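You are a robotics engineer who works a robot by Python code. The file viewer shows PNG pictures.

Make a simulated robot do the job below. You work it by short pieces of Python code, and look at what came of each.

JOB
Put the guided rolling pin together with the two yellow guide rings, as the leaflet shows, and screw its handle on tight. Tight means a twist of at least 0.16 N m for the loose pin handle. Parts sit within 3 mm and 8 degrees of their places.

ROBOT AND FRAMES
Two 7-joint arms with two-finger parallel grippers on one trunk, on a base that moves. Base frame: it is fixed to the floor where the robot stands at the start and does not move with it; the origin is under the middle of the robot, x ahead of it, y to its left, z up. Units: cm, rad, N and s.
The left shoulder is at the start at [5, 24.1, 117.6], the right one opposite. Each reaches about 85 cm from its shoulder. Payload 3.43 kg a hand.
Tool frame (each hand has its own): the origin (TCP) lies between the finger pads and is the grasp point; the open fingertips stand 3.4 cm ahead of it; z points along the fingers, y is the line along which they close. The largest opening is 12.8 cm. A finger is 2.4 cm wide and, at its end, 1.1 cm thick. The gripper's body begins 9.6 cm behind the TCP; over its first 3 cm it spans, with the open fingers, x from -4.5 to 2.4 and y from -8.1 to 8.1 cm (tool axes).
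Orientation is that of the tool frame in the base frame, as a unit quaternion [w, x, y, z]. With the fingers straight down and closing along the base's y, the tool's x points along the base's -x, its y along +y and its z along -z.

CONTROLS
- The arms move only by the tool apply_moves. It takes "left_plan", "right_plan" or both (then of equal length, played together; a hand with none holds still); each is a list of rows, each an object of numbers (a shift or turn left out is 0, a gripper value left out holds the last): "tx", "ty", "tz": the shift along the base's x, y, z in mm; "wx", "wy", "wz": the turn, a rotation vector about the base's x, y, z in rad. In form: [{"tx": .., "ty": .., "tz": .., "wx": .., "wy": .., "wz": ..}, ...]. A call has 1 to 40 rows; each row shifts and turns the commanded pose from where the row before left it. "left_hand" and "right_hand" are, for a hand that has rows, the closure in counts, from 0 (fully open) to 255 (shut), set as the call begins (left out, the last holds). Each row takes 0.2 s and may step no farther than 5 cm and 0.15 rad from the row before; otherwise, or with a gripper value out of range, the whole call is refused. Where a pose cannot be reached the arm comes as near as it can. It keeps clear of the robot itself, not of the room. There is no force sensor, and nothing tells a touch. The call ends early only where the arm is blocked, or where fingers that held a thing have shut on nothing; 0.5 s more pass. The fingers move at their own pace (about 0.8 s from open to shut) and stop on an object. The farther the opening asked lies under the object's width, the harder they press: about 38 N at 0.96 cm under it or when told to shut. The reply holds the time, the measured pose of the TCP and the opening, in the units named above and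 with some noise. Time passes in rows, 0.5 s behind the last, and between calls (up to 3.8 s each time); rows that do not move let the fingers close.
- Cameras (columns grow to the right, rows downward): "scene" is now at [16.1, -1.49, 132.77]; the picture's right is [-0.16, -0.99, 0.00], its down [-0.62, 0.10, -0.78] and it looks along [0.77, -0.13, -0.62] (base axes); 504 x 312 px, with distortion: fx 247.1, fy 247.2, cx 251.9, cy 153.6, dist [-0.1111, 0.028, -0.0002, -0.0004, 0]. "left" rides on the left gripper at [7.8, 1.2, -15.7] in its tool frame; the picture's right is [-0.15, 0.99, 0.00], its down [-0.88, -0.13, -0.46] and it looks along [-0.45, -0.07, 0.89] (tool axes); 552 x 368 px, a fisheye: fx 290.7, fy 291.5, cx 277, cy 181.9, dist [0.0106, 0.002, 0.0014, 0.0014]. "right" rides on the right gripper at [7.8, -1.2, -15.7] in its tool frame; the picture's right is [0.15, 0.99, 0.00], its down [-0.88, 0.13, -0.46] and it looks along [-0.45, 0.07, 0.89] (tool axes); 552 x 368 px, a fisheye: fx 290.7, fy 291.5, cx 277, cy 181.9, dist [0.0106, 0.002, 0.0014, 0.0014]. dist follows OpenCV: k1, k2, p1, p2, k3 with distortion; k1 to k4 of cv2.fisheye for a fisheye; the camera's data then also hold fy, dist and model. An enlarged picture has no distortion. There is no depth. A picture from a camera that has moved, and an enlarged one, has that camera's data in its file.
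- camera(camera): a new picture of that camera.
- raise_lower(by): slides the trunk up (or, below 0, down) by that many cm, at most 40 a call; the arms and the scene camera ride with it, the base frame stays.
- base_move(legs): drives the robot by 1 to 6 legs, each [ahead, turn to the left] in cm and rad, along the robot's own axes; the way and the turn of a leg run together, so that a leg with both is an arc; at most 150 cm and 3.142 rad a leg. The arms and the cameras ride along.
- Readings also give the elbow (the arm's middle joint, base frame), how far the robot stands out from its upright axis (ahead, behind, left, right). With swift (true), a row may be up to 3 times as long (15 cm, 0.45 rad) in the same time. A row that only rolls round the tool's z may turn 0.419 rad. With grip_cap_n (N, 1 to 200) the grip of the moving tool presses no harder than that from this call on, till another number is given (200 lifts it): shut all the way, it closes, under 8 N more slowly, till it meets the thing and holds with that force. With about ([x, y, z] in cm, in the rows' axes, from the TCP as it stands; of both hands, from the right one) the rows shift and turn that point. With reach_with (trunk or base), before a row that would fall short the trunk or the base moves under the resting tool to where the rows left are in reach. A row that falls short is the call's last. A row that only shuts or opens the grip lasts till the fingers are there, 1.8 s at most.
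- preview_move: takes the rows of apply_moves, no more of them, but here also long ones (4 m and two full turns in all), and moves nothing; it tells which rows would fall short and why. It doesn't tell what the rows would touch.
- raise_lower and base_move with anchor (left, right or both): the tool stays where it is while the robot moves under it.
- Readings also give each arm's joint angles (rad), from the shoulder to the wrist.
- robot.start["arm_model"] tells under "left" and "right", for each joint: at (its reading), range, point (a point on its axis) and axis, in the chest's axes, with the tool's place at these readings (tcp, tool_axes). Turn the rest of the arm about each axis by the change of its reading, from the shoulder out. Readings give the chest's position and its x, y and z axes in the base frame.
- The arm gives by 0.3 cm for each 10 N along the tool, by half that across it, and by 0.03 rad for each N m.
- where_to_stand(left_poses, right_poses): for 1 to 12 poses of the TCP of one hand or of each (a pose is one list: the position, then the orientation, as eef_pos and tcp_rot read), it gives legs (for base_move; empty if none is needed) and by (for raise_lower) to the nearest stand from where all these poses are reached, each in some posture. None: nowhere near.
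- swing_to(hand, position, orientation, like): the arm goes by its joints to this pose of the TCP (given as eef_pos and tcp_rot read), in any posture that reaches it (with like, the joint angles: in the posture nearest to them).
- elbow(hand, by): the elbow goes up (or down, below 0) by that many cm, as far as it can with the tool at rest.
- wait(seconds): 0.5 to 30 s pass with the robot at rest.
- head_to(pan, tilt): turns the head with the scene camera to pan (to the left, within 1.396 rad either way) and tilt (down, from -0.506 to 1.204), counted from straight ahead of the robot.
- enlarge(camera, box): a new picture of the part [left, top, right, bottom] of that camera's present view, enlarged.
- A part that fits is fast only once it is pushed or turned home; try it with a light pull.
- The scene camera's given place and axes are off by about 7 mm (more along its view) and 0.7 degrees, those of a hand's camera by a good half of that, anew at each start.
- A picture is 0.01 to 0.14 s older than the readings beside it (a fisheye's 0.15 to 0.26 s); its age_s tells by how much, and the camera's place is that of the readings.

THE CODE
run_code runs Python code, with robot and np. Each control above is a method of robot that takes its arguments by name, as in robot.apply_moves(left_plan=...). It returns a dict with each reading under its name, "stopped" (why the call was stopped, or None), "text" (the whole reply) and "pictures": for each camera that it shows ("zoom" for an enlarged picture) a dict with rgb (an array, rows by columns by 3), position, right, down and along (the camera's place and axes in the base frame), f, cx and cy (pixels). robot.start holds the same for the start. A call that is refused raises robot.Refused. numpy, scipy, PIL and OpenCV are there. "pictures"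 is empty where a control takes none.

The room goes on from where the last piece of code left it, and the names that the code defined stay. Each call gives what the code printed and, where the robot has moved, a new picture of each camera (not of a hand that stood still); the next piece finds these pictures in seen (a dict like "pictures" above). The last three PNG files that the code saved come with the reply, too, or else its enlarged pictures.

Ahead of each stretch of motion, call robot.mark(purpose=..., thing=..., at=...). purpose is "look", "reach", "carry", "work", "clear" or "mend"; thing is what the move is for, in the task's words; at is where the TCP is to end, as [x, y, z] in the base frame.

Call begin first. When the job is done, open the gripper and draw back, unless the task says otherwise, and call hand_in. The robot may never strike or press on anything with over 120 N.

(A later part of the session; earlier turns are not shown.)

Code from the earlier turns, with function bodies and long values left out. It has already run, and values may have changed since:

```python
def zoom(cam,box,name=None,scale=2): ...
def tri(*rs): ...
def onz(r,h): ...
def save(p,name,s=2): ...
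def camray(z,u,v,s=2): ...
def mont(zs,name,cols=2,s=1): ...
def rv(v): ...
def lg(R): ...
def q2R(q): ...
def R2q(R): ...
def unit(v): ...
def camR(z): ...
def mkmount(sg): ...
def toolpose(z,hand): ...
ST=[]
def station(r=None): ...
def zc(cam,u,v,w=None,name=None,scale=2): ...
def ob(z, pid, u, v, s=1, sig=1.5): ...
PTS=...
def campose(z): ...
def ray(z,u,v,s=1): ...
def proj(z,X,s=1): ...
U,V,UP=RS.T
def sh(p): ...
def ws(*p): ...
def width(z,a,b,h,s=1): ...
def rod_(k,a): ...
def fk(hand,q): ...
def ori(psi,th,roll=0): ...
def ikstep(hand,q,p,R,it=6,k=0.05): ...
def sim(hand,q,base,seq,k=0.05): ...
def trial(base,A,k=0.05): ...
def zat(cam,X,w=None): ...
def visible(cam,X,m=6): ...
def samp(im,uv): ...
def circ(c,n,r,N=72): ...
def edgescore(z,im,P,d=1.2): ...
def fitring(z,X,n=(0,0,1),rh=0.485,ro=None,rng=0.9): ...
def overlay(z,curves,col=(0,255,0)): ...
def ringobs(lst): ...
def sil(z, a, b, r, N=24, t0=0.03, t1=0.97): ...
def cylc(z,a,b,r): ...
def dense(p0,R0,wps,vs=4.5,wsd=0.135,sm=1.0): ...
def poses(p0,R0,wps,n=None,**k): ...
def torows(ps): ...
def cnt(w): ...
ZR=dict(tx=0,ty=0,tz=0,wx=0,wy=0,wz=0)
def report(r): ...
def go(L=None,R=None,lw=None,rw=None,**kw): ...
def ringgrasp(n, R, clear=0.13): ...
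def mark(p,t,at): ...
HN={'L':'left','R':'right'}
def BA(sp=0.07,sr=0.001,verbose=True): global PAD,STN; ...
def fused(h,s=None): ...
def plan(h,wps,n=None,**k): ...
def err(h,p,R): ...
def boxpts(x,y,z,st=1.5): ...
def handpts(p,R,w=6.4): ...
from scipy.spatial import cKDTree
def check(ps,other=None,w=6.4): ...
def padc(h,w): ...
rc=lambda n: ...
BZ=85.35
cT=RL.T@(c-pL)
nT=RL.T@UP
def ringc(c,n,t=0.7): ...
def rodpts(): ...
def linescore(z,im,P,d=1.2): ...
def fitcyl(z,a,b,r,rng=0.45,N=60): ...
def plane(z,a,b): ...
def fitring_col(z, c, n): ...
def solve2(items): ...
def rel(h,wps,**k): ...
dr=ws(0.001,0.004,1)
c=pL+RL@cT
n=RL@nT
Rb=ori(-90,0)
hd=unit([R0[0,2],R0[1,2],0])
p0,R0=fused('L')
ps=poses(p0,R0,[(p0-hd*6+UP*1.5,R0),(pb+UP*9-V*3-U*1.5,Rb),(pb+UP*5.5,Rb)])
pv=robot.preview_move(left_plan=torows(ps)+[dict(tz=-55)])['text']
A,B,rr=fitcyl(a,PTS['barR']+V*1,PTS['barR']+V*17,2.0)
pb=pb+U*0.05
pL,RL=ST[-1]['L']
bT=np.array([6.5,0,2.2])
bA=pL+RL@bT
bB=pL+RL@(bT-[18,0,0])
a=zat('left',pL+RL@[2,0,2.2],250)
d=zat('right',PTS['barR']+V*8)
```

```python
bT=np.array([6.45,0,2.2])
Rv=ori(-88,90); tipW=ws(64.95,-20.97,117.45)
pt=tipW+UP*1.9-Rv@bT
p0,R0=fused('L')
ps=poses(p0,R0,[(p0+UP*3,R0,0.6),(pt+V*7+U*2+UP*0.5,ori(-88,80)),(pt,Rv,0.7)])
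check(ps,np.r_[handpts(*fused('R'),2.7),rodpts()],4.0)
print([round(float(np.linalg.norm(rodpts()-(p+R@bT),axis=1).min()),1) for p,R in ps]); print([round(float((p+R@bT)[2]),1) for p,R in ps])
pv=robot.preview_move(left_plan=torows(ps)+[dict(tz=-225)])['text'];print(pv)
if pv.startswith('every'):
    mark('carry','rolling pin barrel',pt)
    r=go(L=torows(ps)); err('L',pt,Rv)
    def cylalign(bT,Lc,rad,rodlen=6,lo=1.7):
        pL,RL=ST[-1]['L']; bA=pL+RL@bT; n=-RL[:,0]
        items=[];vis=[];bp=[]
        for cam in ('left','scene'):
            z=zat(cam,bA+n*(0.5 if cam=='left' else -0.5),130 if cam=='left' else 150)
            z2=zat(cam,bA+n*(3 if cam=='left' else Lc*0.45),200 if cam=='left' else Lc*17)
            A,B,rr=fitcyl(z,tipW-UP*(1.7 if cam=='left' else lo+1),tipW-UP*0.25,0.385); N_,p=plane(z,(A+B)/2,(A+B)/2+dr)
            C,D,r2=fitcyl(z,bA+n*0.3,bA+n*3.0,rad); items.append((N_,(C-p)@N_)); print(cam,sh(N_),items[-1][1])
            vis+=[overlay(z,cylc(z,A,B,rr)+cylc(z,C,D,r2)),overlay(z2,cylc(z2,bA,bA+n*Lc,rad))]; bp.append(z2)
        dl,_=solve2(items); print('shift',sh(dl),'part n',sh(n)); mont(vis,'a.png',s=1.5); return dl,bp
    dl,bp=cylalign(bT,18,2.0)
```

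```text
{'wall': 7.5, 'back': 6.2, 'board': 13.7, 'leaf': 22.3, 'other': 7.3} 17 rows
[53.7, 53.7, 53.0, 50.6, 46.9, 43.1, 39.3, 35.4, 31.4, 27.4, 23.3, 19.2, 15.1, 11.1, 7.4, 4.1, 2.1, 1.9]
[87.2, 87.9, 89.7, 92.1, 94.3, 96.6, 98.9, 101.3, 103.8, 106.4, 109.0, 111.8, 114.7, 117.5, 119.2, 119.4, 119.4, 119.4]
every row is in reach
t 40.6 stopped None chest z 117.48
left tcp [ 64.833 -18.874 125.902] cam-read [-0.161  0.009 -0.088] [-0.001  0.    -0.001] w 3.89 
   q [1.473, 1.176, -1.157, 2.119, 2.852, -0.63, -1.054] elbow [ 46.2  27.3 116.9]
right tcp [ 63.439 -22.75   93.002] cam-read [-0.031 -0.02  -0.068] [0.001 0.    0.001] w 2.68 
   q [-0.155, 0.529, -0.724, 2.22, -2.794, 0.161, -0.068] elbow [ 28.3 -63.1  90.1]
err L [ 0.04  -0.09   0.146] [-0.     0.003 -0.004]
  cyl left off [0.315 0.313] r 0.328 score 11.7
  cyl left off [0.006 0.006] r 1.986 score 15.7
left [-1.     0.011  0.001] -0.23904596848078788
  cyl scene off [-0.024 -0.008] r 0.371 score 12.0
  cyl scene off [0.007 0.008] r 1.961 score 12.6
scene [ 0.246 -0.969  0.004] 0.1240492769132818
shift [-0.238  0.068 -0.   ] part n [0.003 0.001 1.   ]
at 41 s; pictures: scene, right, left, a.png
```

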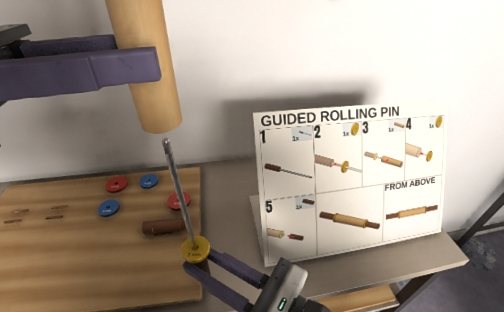

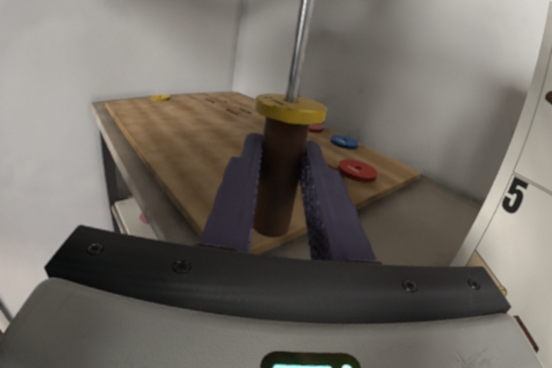

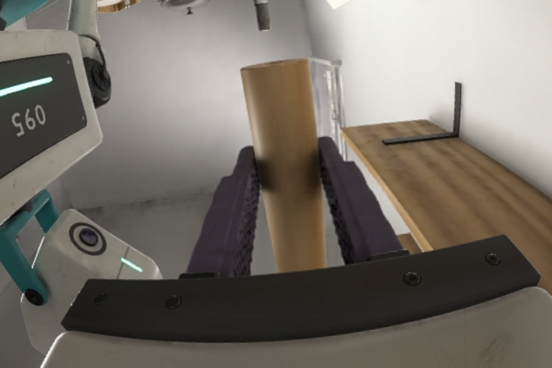

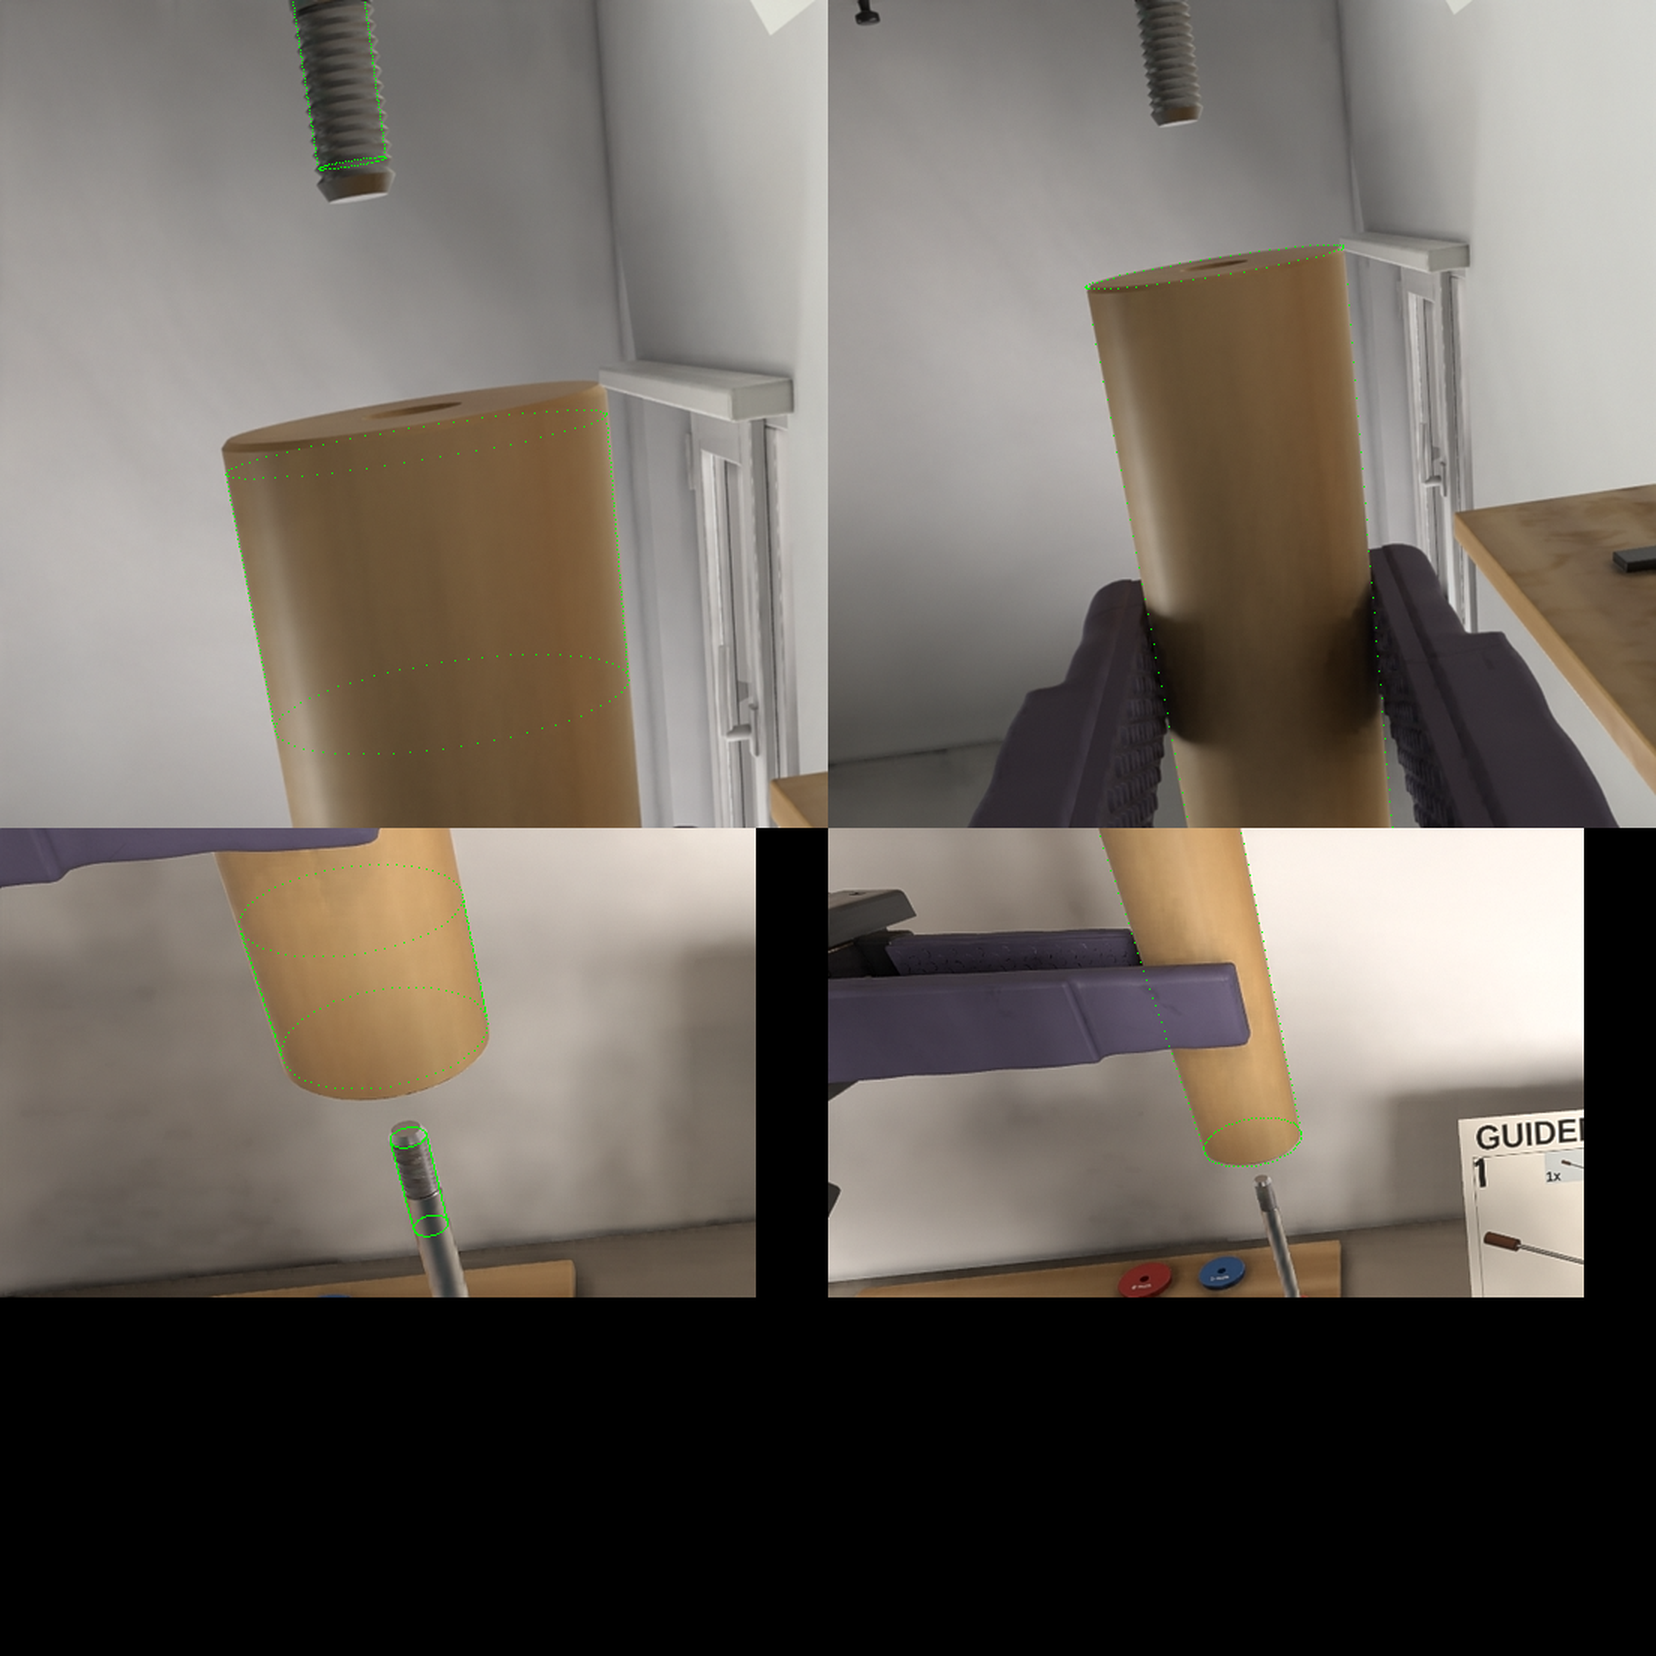

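```python
zl=ST[-1]['left']
def onu(r_,u): p,d=r_; return p+d*(u-p@U)/(d@U)
X=onu(ray(zl,445,121),101); print('wall shelf',sh(X),[sh(onz(ray(zl,*px),X[2])) for px in [(341,128),(432,243),(552,208)]])
mark('carry','rolling pin barrel',fused('L')[0]-UP*22.5)
r=go(L=rel('L',[(dl-dr*1.5,None)],vs=0.8,sm=0.5))
dl,bp=cylalign(bT,18,2.0,lo=3)
```

```text
wall shelf [101.    -59.553 137.132] [array([ 77.058, -61.948, 137.132]), array([ 77.886, -23.499, 137.132]), array([ 96.772, -23.964, 137.132])]
t 41.5 stopped None chest z 117.53
left tcp [ 64.733 -18.836 124.526] cam-read [ 0.148 -0.053  0.066] [ 0.002 -0.    -0.001] w 3.89 
   q [1.367, 1.183, -1.087, 2.142, 2.813, -0.628, -1.063] elbow [ 46.1  27.3 115.8]
right tcp [ 63.43  -22.764  92.976] cam-read [ 0.087 -0.022 -0.124] [0.    0.    0.001] w 2.68 
   q [-0.155, 0.531, -0.724, 2.218, -2.794, 0.157, -0.068] elbow [ 28.4 -63.3  90.2]
  cyl left off [0.112 0.099] r 0.343 score 13.7
  cyl left off [0.004 0.006] r 1.987 score 17.0
left [-1.    -0.01   0.001] 0.04884642654265665
  cyl scene off [-0.014 -0.029] r 0.386 score 11.0
  cyl scene off [-0.042 -0.044] r 1.975 score 12.8
scene [ 0.246 -0.969  0.004] -9.569497516412715e-05
shift [ 0.049  0.012 -0.   ] part n [ 0.001 -0.003  1.   ]
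at 42 s; pictures: scene, right, left, a.png
```

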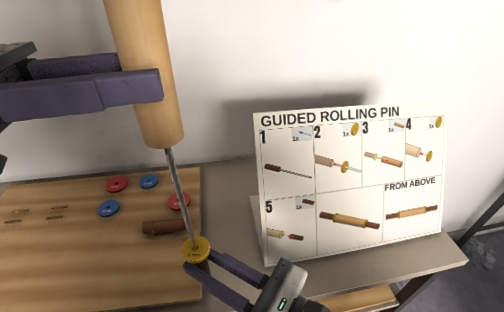

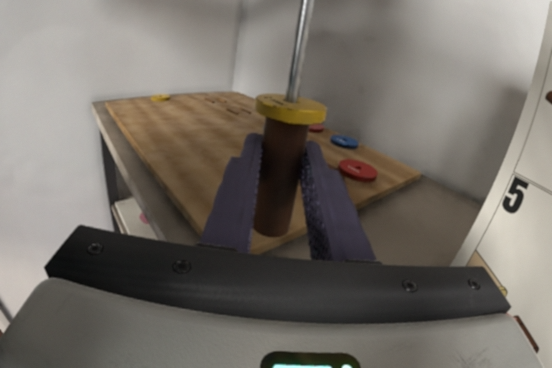

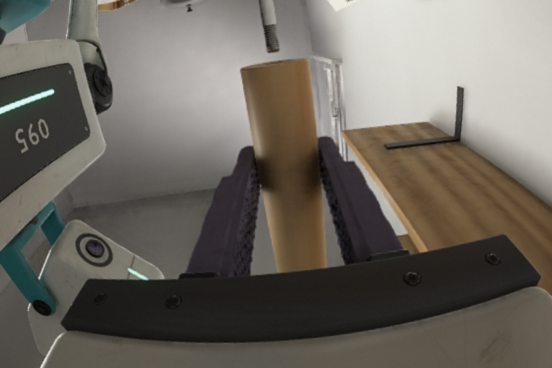

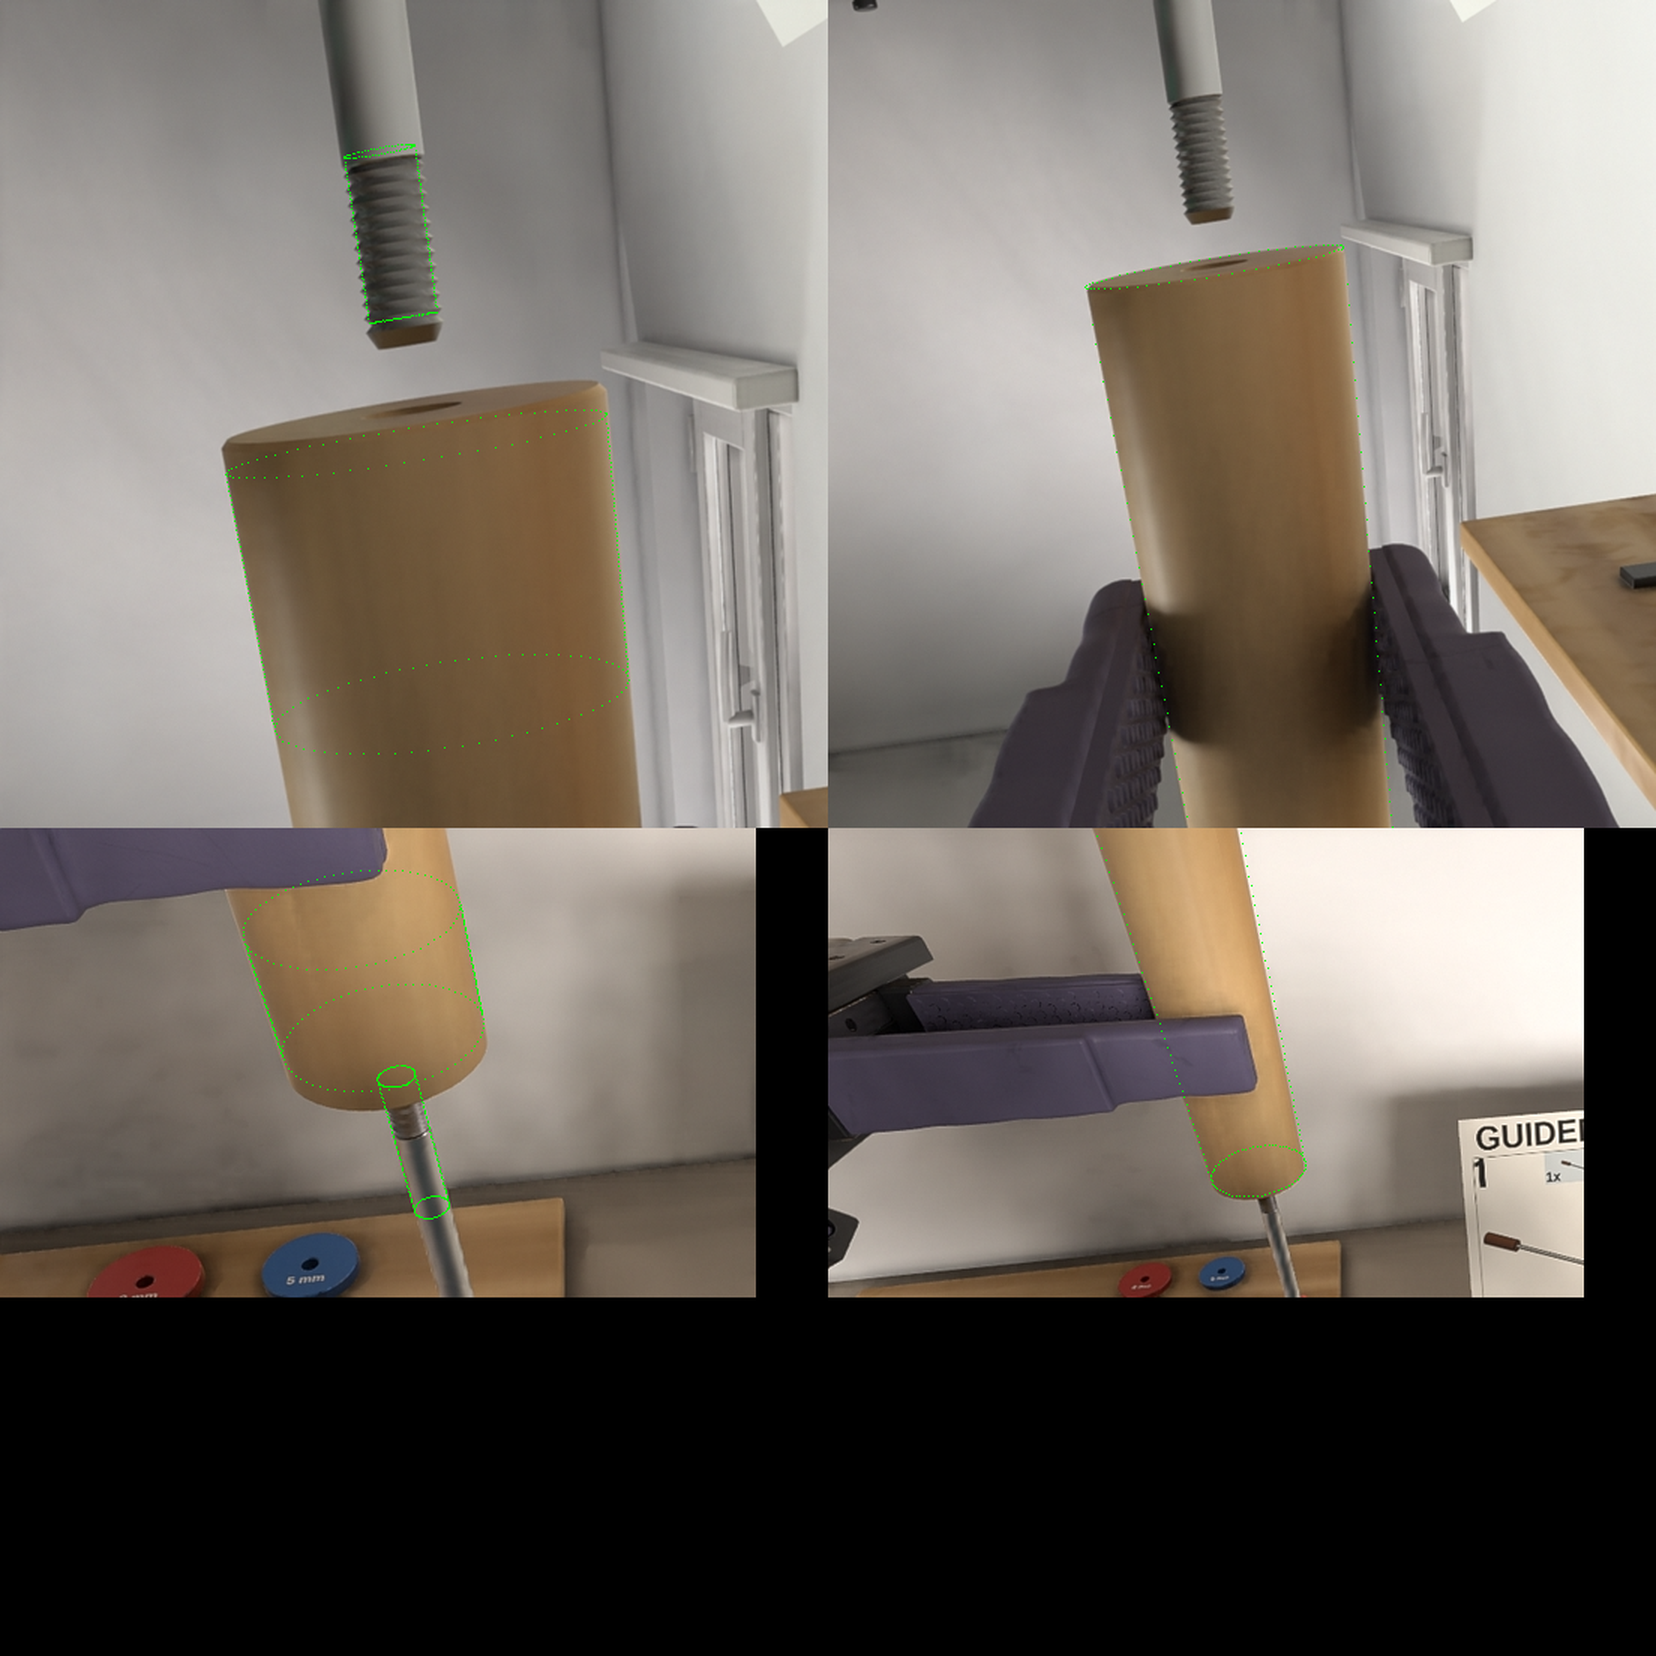

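```python
zl=ST[-1]['left']
for px in [(428,122),(463,143),(552,211)]: print(sh(onu(ray(zl,*px),101)))
X=onu(ray(zl,428,122),101); print([sh(onz(ray(zl,*px),X[2])) for px in [(342,131),(428,248)]])
zz=zc('left',420,160,200,'b.png')
r=go(L=rel('L',[(dl*0.8-dr*0.4,None),(dl*0.8-dr*1.7,None,0.7)],vs=0.7,sm=0.5))
pL,RL=ST[-1]['L']; a=zat('left',pL+RL@bT+UP*0.5,130); d=zat('scene',pL+RL@bT,150); mont([a,d],'a.png',s=1.5)
```

```text
[101.    -67.196 138.151]
[101.    -51.694 138.093]
[101.    -26.342 138.717]
[array([ 78.509, -67.42 , 138.151]), array([ 78.644, -25.308, 138.151])]
t 42.9 stopped None chest z 117.69
left tcp [ 64.74  -18.863 122.777] cam-read [-0.08   0.02   0.067] [-0.002 -0.001  0.001] w 3.89 
   q [1.15, 1.148, -0.901, 2.15, 2.686, -0.651, -1.005] elbow [ 46.1  27.1 113. ]
right tcp [ 63.444 -22.769  92.993] cam-read [ 0.09  -0.02  -0.127] [-0.001  0.001 -0.001] w 2.68 
   q [-0.155, 0.531, -0.726, 2.215, -2.794, 0.152, -0.068] elbow [ 28.2 -63.2  90.5]
at 43 s; pictures: scene, right, left, b.png, a.png
```

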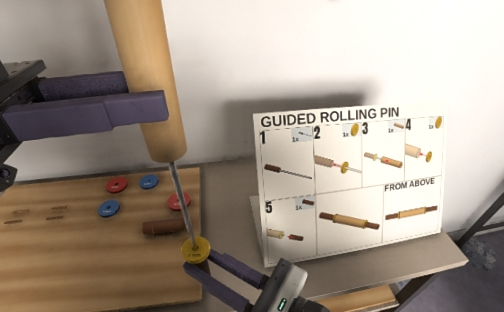

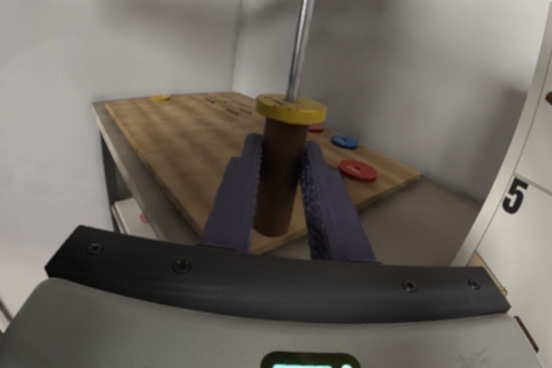

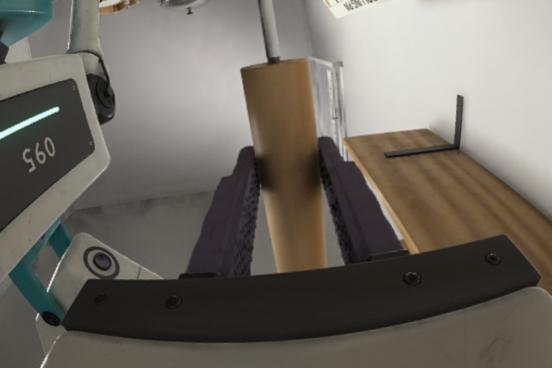

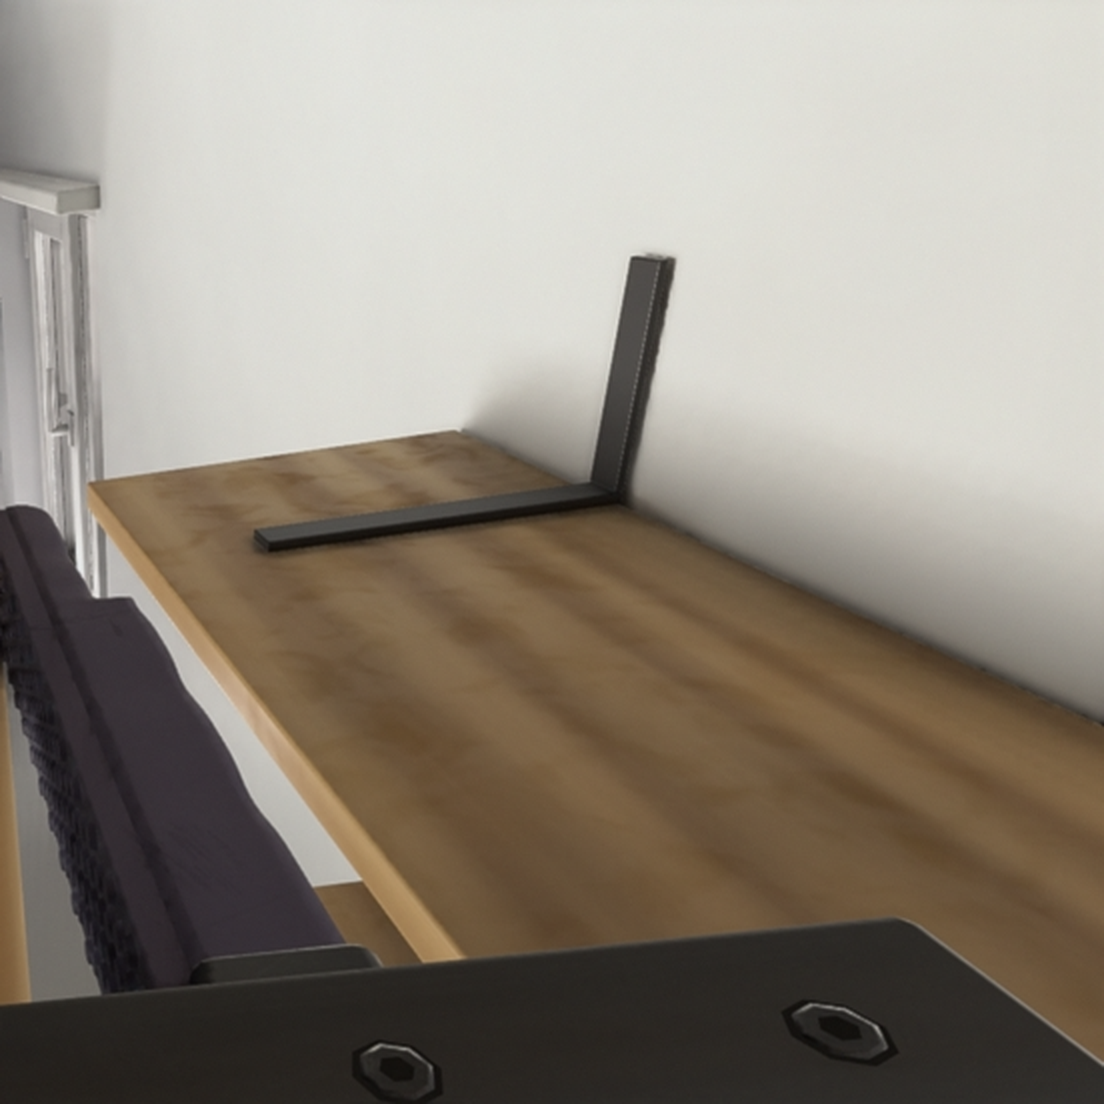

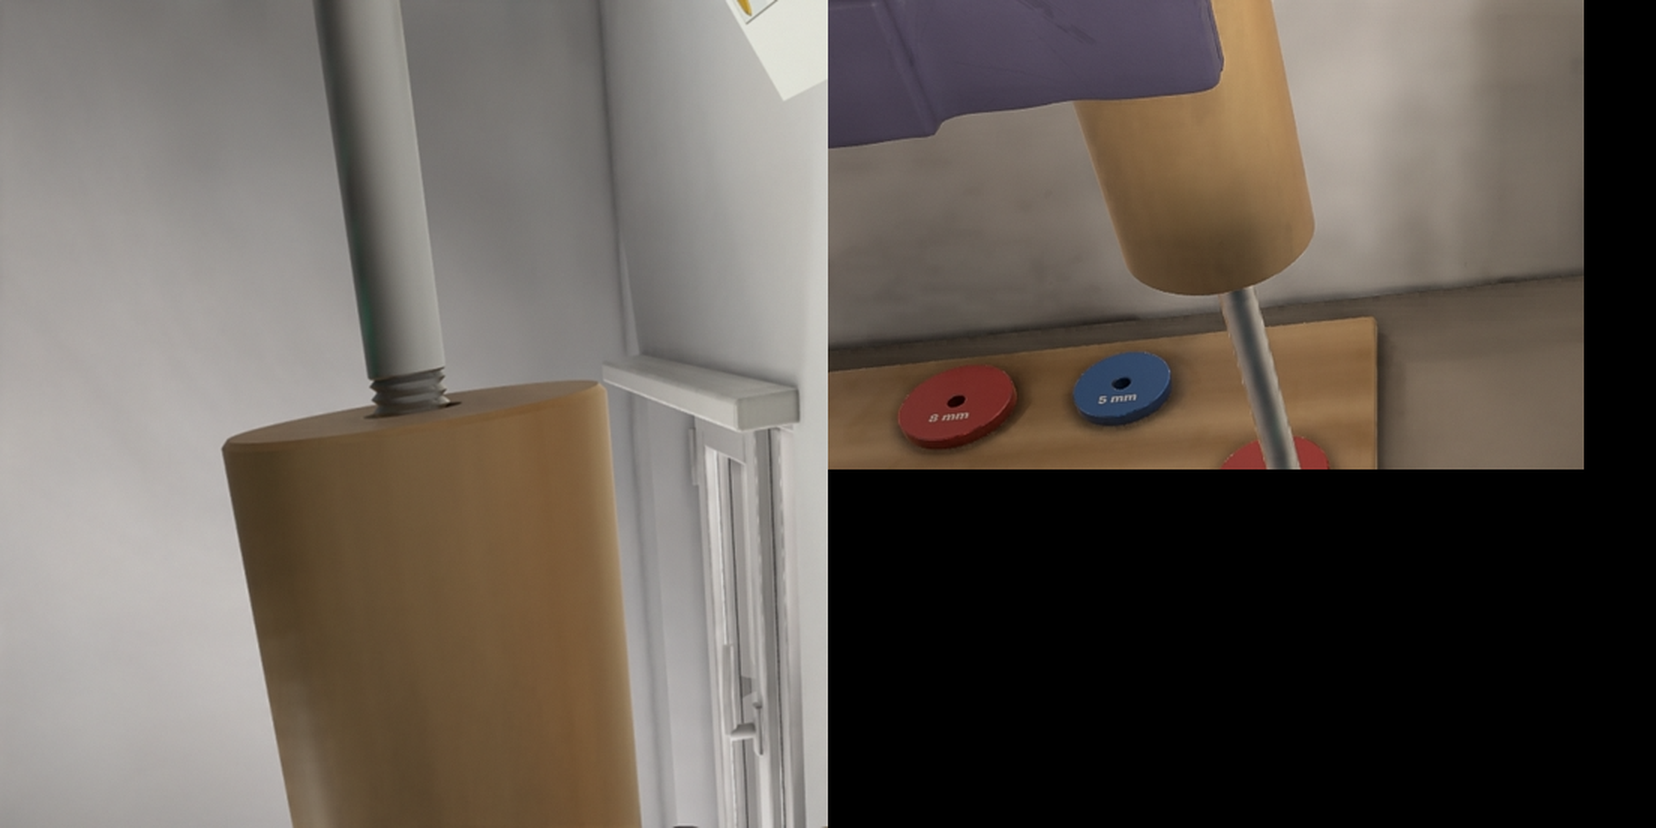

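```python
p0,R0=fused('L'); R1=rv(-U*0.004)@R0
ps=poses(p0,R0,[(p0-dr*4+(R0-R1)@bT,R1,0.7),(p0-dr*18.5+(R0-R1)@bT,R1)],vs=1.6)
check(ps,np.r_[handpts(*fused('R'),2.7)],6.4)
r=go(L=torows(ps)); err('L',*ps[-1])
pL,RL=ST[-1]['L']; a=zat('left',pL+RL@bT,130); d=zat('right',pL+RL@bT,130); e=zat('scene',tipW-UP,100); mont([a,d,e],'a.png',3)
```

```text
{'wall': 30.9, 'back': 27.1, 'board': 7.3, 'leaf': 12.6, 'other': 8.8} 15 rows
t 46.2 stopped None chest z 117.58
left tcp [ 64.71  -18.916 104.176] cam-read [-0.101  0.015  0.006] [ 0.    -0.001  0.   ] w 3.89 
   q [0.436, 1.0, -0.675, 2.061, 2.503, -0.754, -1.419] elbow [ 41.8  24.6 102.2]
right tcp [ 63.43  -22.762  93.   ] cam-read [ 0.088 -0.02  -0.12 ] [0.    0.    0.001] w 2.68 
   q [-0.155, 0.531, -0.726, 2.217, -2.794, 0.155, -0.068] elbow [ 28.2 -63.1  90.4]
err L [-0.002  0.    -0.062] [ 0.005 -0.001 -0.002]
at 46 s; pictures: scene, right, left, a.png
```

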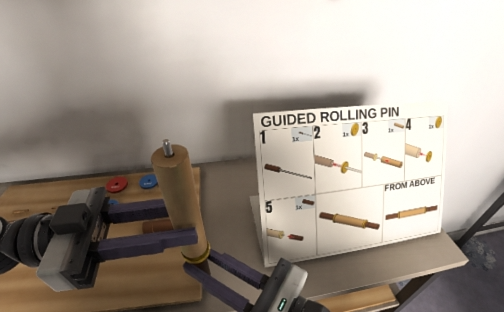

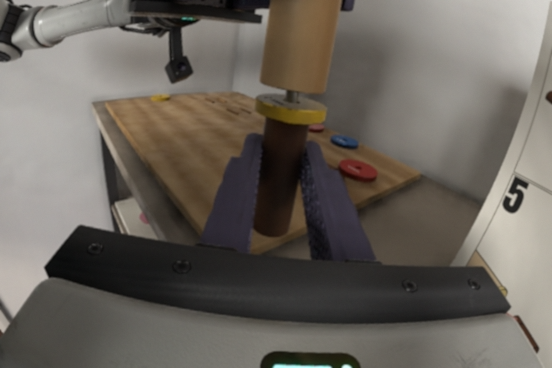

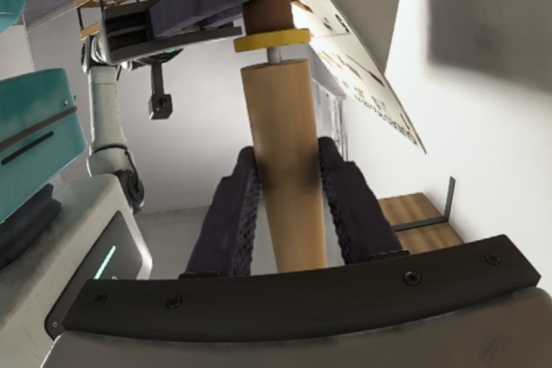

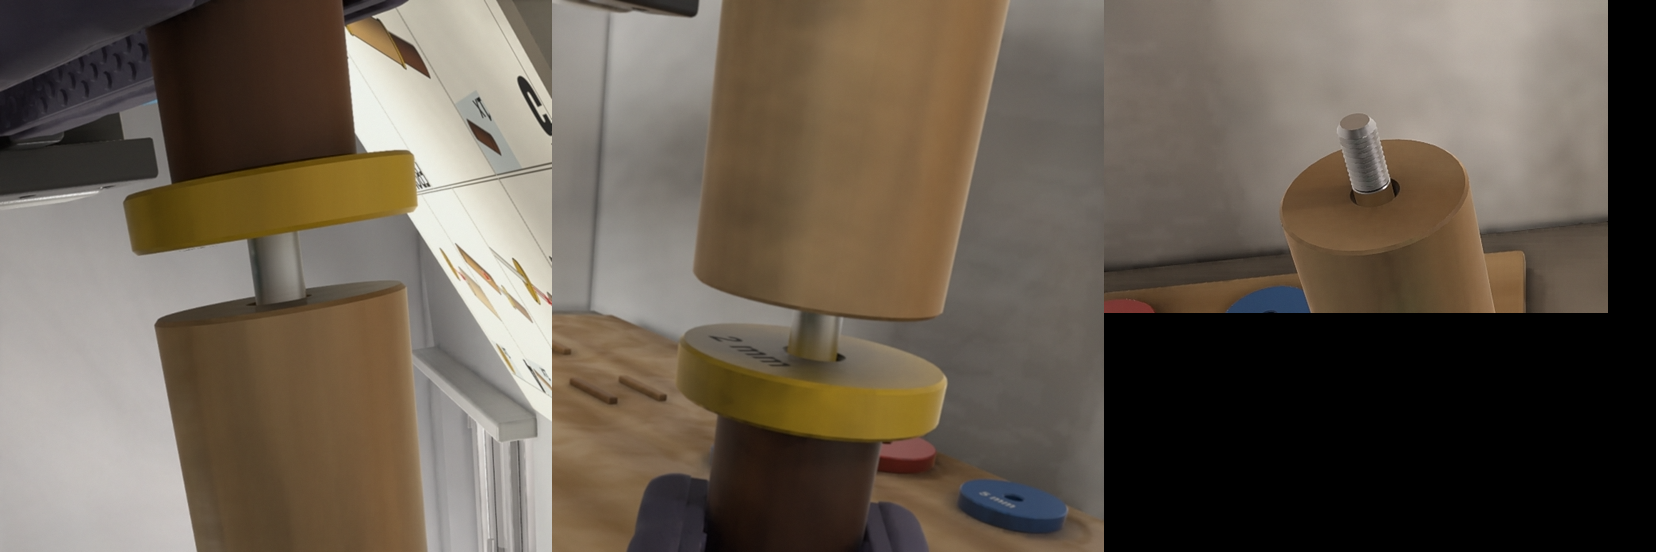

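```python
r=go(L=rel('L',[(-dr*1.05,None)],vs=0.7,sm=0.5))
mark('clear','rolling pin barrel',fused('L')[0])
r=go(L=[ZR],lw=6.4)
WSH=cKDTree(np.array([ws(u,v,z) for u in np.arange(78,102,1.5) for v in np.arange(-68,42,1.5) for z in (138,141)]))
_check=check
def check(ps,other=None,w=6.4):
    print('wall shelf',round(min(WSH.query(handpts(p,R,w))[0].min() for p,R in ps),1),end=' '); _check(ps,other,w)
def pinpts():
    p,R=fused('R'); return p+np.concatenate([circ([x,0,2.3],[1,0,0],2.2 if 3<x<22.5 else 0.4 if x>22 else 1.4,12) for x in np.arange(-5,24.7,0.7)])@R.T
PTS['y1']=PTS['y1']+np.array([0.015,-0.04,0])
Rr2=ori(25,30); pr2=ringgrasp('y1',Rr2)
p0,R0=fused('L')
ps=poses(p0,R0,[(p0-R0[:,2]*6,R0),(pr2+UP*5,Rr2)])
check(ps,np.r_[handpts(*fused('R'),2.7),pinpts()],6.4); check([(pr2,Rr2)])
print(robot.preview_move(left_plan=torows(ps)+[dict(tz=-50)])['text'])
BASE=(26.9,-24.5,-0.018,117.55)
sim('left',r['left_joint angles'],BASE,[(str(i),sh(p),R) for i,(p,R) in enumerate(ps)][::3])
```

```text
t 47.1 stopped None chest z 117.58
left tcp [ 64.795 -18.827 103.196] cam-read [ 0.051  0.033 -0.064] [-0.002  0.001  0.001] w 3.89 
   q [0.415, 0.986, -0.674, 2.044, 2.501, -0.764, -1.445] elbow [ 41.6  24.6 101.9]
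right tcp [ 63.479 -22.687  92.845] cam-read [0.031 0.043 0.005] [-0.002  0.001  0.003] w 2.68 
   q [-0.157, 0.531, -0.726, 2.213, -2.794, 0.155, -0.068] elbow [ 28.2 -63.1  90.4]
t 47.9 stopped None chest z 117.58
left tcp [ 64.784 -18.91  103.095] cam-read [-0.138  0.084  0.055] [0.    0.003 0.001] w 6.42 
   q [0.414, 0.984, -0.674, 2.042, 2.501, -0.764, -1.447] elbow [ 41.6  24.6 101.9]
right tcp [ 63.43  -22.66   93.108] cam-read [-0.05   0.1   -0.022] [0.    0.    0.002] w 2.68 
   q [-0.155, 0.531, -0.726, 2.217, -2.794, 0.155, -0.068] elbow [ 28.2 -63.1  90.4]
wall shelf 20.9 {'wall': 4.5, 'back': 23.0, 'board': 6.0, 'leaf': 12.2, 'other': 1.0} 20 rows
wall shelf 25.0 {'wall': 4.5, 'back': 23.0, 'board': 10.0, 'leaf': 50.2, 'other': 99.0} 0 rows
every row is in reach
0        [ 0.39  0.96 -0.63  2.04  2.46 -0.78 -1.41] err 0.00 max 0.00 elbow [ 41.  24. 101.] wrist [ 64.   5. 103.] maxv 24
3        [ 0.15  1.12 -0.38  2.02  2.61 -0.89 -1.49] err 0.00 max 0.00 elbow [ 37.  27. 104.] wrist [ 63.  12. 103.] maxv 27
6        [-0.59  1.32  0.29  2.12  2.69 -0.68 -1.4 ] err 0.00 max 0.00 elbow [ 30.  30. 111.] wrist [ 57.  18. 105.] maxv 30
9        [-0.97  1.19  0.78  2.18  2.25 -0.62 -0.81] err 0.00 max 0.00 elbow [ 25.  29. 111.] wrist [ 54.  21. 108.] maxv 29
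12       [-1.03  1.15  0.95  2.19  1.73 -0.68 -0.16] err 0.00 max 0.00 elbow [ 24.  29. 111.] wrist [ 53.  22. 111.] maxv 29
15       [-0.92  1.21  0.93  2.13  1.34 -0.91  0.35] err 0.00 max 0.00 elbow [ 26.  29. 111.] wrist [ 55.  23. 113.] maxv 29
18       [-0.81  1.39  0.8   1.96  1.15 -1.11  0.69] err 0.00 max 0.00 elbow [ 31.  30. 114.] wrist [ 60.  24. 114.] maxv 30
at 48 s; pictures: scene, right, left
```

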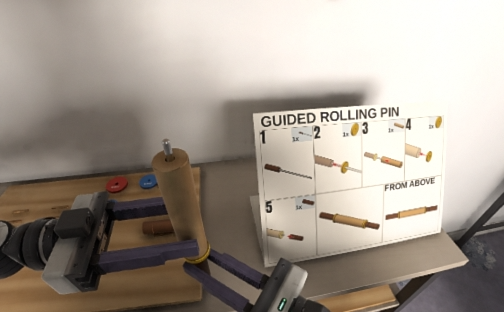

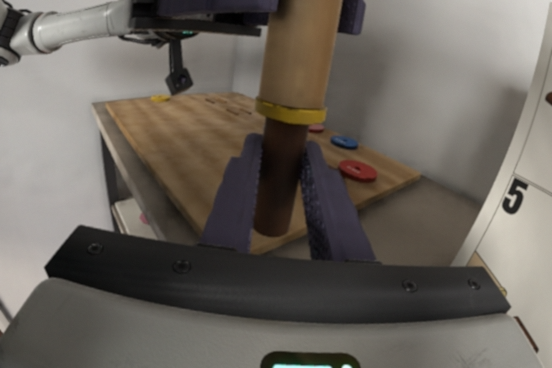

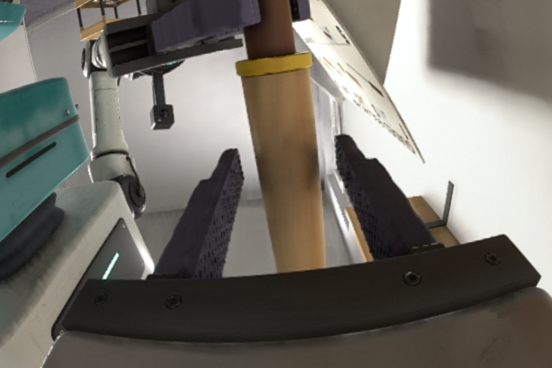

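```python
Rr2=ori(25,25); pr2=ringgrasp('y1',Rr2)
ps=poses(p0,R0,[(p0-R0[:,2]*6,R0),(ws(74,6,99),ori(-50,45)),(pr2+UP*5,Rr2)])
check(ps,np.r_[handpts(*fused('R'),2.7),pinpts()],6.4); check([(pr2,Rr2)])
print(robot.preview_move(left_plan=torows(ps)+[dict(tz=-50)])['text'])
q=sim('left',r['left_joint angles'],BASE,[(str(i),sh(p),R) for i,(p,R) in enumerate(ps)][::3]+[('g',sh(pr2),Rr2),('m',(72,10,110),ori(-40,25)),('t',(65,-20,123),ori(-75,25))])
```

```text
wall shelf 18.8 {'wall': 3.9, 'back': 21.1, 'board': 6.2, 'leaf': 12.2, 'other': 1.0} 21 rows
wall shelf 23.1 {'wall': 3.9, 'back': 22.9, 'board': 11.4, 'leaf': 50.7, 'other': 99.0} 0 rows
every row is in reach
0        [ 0.39  0.96 -0.63  2.04  2.46 -0.78 -1.41] err 0.00 max 0.00 elbow [ 41.  24. 101.] wrist [ 64.   5. 103.] maxv 24
3        [ 0.21  1.14 -0.41  2.01  2.58 -0.9  -1.46] err 0.00 max 0.00 elbow [ 37.  27. 104.] wrist [ 63.  12. 104.] maxv 27
6        [ 0.11  1.44 -0.29  2.04  2.49 -0.75 -1.23] err 0.00 max 0.00 elbow [ 35.  30. 113.] wrist [ 62.  17. 110.] maxv 30
9        [ 0.18  1.54 -0.27  2.01  2.08 -0.78 -0.73] err 0.00 max 0.00 elbow [ 35.  30. 117.] wrist [ 63.  19. 115.] maxv 30
12       [ 0.07  1.81 -0.3   2.02  1.99 -0.59 -0.38] err 0.00 max 0.00 elbow [ 34.  30. 124.] wrist [ 61.  20. 116.] maxv 30
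15       [-0.03  2.03 -0.37  2.    1.88 -0.43  0.09] err 0.00 max 0.00 elbow [ 35.  28. 131.] wrist [ 61.  22. 116.] maxv 29
18       [-0.23  2.2  -0.35  1.91  1.81 -0.39  0.55] err 0.00 max 0.00 elbow [ 39.  25. 134.] wrist [ 62.  24. 116.] maxv 27
21       [-0.36  2.25 -0.3   1.79  1.82 -0.47  0.76] err 0.00 max 0.00 elbow [ 41.  24. 135.] wrist [ 64.  25. 115.] maxv 24
g        [-0.54  2.24 -0.27  1.77  1.67 -0.35  0.93] err 0.00 max 0.00 elbow [ 44.  24. 133.] wrist [ 64.  25. 110.] maxv 24
m        [-0.09  2.06  0.21  1.9   2.2  -1.1  -0.33] err 0.00 max 0.00 elbow [ 36.  27. 132.] wrist [ 64.  16. 131.] maxv 27
t        [-0.52  2.56  1.15  1.78  2.55 -1.23 -0.27] err 0.00 max 0.00 elbow [ 47.  15. 140.] wrist [ 62. -10. 144.] maxv 26
at 48 s; pictures: scene
```

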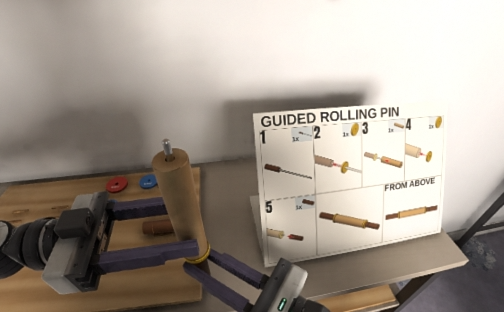

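```python
def pvlong(h,wps):
    return robot.preview_move(**{HN[h]+'_plan':torows([fused(h)]+[(np.array(w[0]),w[1]) for w in wps])})['text']
seq=[(p0-R0[:,2]*6,R0),(ws(74,6,99),ori(-50,45)),(pr2+UP*5,Rr2),(pr2,Rr2),(pr2+UP*3,Rr2),(ws(66,-12,123),ori(-75,25)),(ws(65,-20,123),ori(-75,25)),(ws(65,-20,118),ori(-75,25)),(ws(64,-14,119),ori(-75,25)),(ws(77.4,-12,95),ori(-90,0)),(ws(77.4,-12,89),ori(-90,0)),(ws(77.4,-12,93),ori(-90,0)),(ws(66,-10,124),ori(-88,80)),(ws(65,-19,124),ori(-88,90))]
print(pvlong('L',seq))
```

```text
every row is in reach
at 48 s; pictures: scene
```

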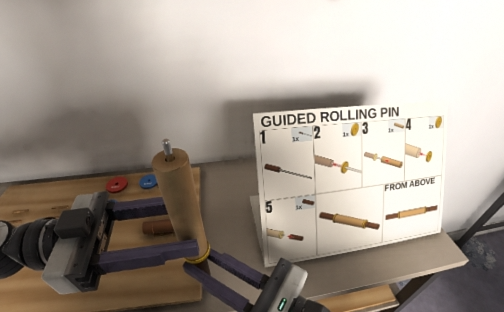

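```python
mark('reach','second yellow guide ring',pr2)
r=go(L=torows(ps)); err('L',*ps[-1]); print(r['stands out'])
a=zat('right',PTS['y1']+UP*3);b=zat('left',PTS['y1'],130)
c,uv,sc,k=fitring(b,PTS['y1'],rh=0.52,ro=2.2); print(sh(c-PTS['y1']),k)
mont([overlay(a,padc('L',6.4)+rc('y1')),overlay(b,padc('L',6.4)+rc('y1'))],'a.png',s=1.5)
```

```text
t 52.6 stopped None chest z 117.73
left tcp [73.267 29.791 94.081] cam-read [-0.032 -0.098 -0.029] [ 0.002 -0.001  0.001] w 6.42 
   q [-0.298, 2.112, -0.241, 1.785, 1.667, -0.613, 0.805] elbow [ 39.1  26.3 132.1]
right tcp [ 63.501 -22.742  93.057] cam-read [-0.049 -0.105  0.057] [0.001 0.    0.001] w 2.68 
   q [-0.155, 0.531, -0.726, 2.213, -2.794, 0.154, -0.07] elbow [ 28.2 -63.1  90.3]
err L [-0.132  0.148  0.04 ] [ 0.004  0.001 -0.003]
[49.6, 28.0, 60.2, 45.8]
[0.153 0.066 0.   ] 0.004265754149382673
at 53 s; pictures: scene, right, left, a.png
```

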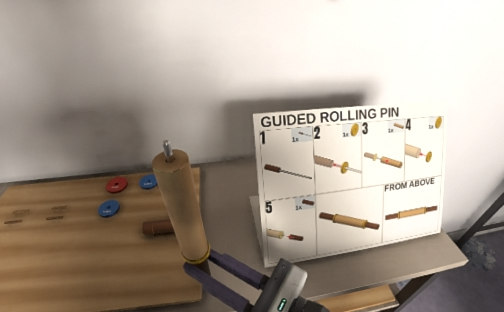

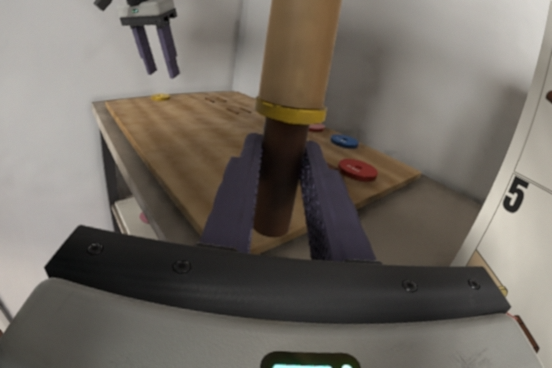

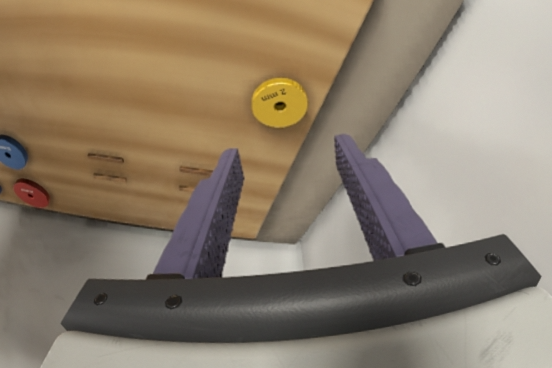

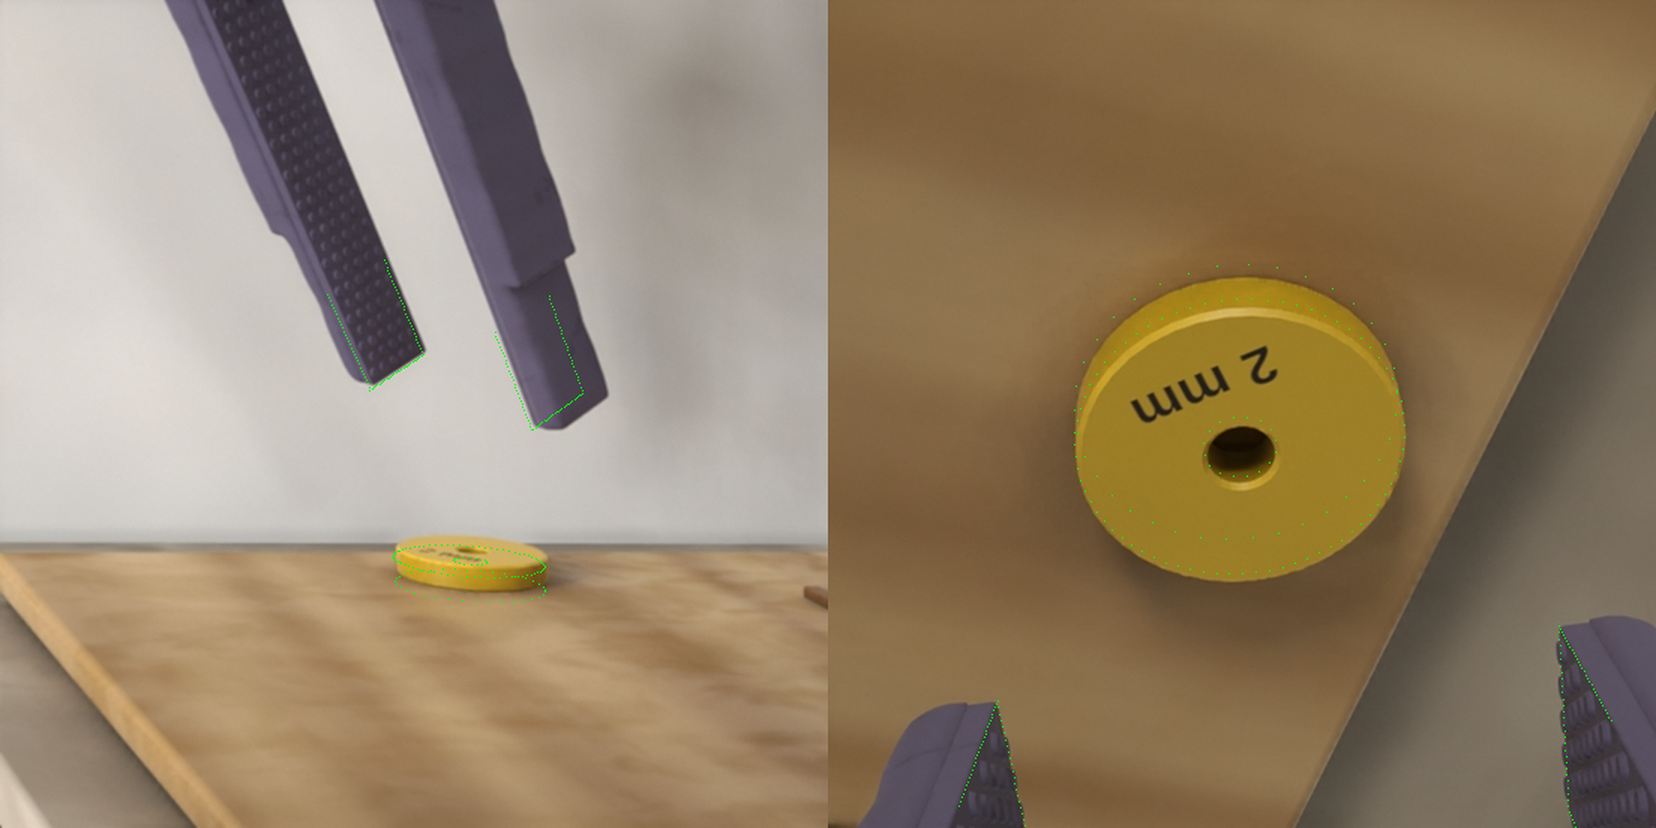

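```python
pL,RL=ST[-1]['L']
tgt=pr2+UP*(85.70-(BZ+0.13)-0.03)
r=go(L=rel('L',[(tgt-pL,lg(Rr2@fused('L')[1].T))],vs=2.5))
a=zat('right',PTS['y1']+UP*1);b=zat('left',PTS['y1'],130)
mont([overlay(a,padc('L',6.4)+rc('y1')),overlay(b,padc('L',6.4)+rc('y1'))],'a.png',s=1.5)
```

```text
t 53.7 stopped None chest z 117.73
left tcp [73.512 29.832 89.142] cam-read [0.116 0.019 0.022] [ 0.001  0.001 -0.   ] w 6.42 
   q [-0.483, 2.075, -0.169, 1.759, 1.524, -0.527, 0.934] elbow [ 41.4  26.7 129.8]
right tcp [ 63.496 -22.721  93.069] cam-read [-0.049 -0.104  0.049] [0.001 0.    0.001] w 2.68 
   q [-0.157, 0.531, -0.726, 2.215, -2.794, 0.154, -0.07] elbow [ 28.2 -63.1  90.3]
at 54 s; pictures: scene, right, left, a.png
```

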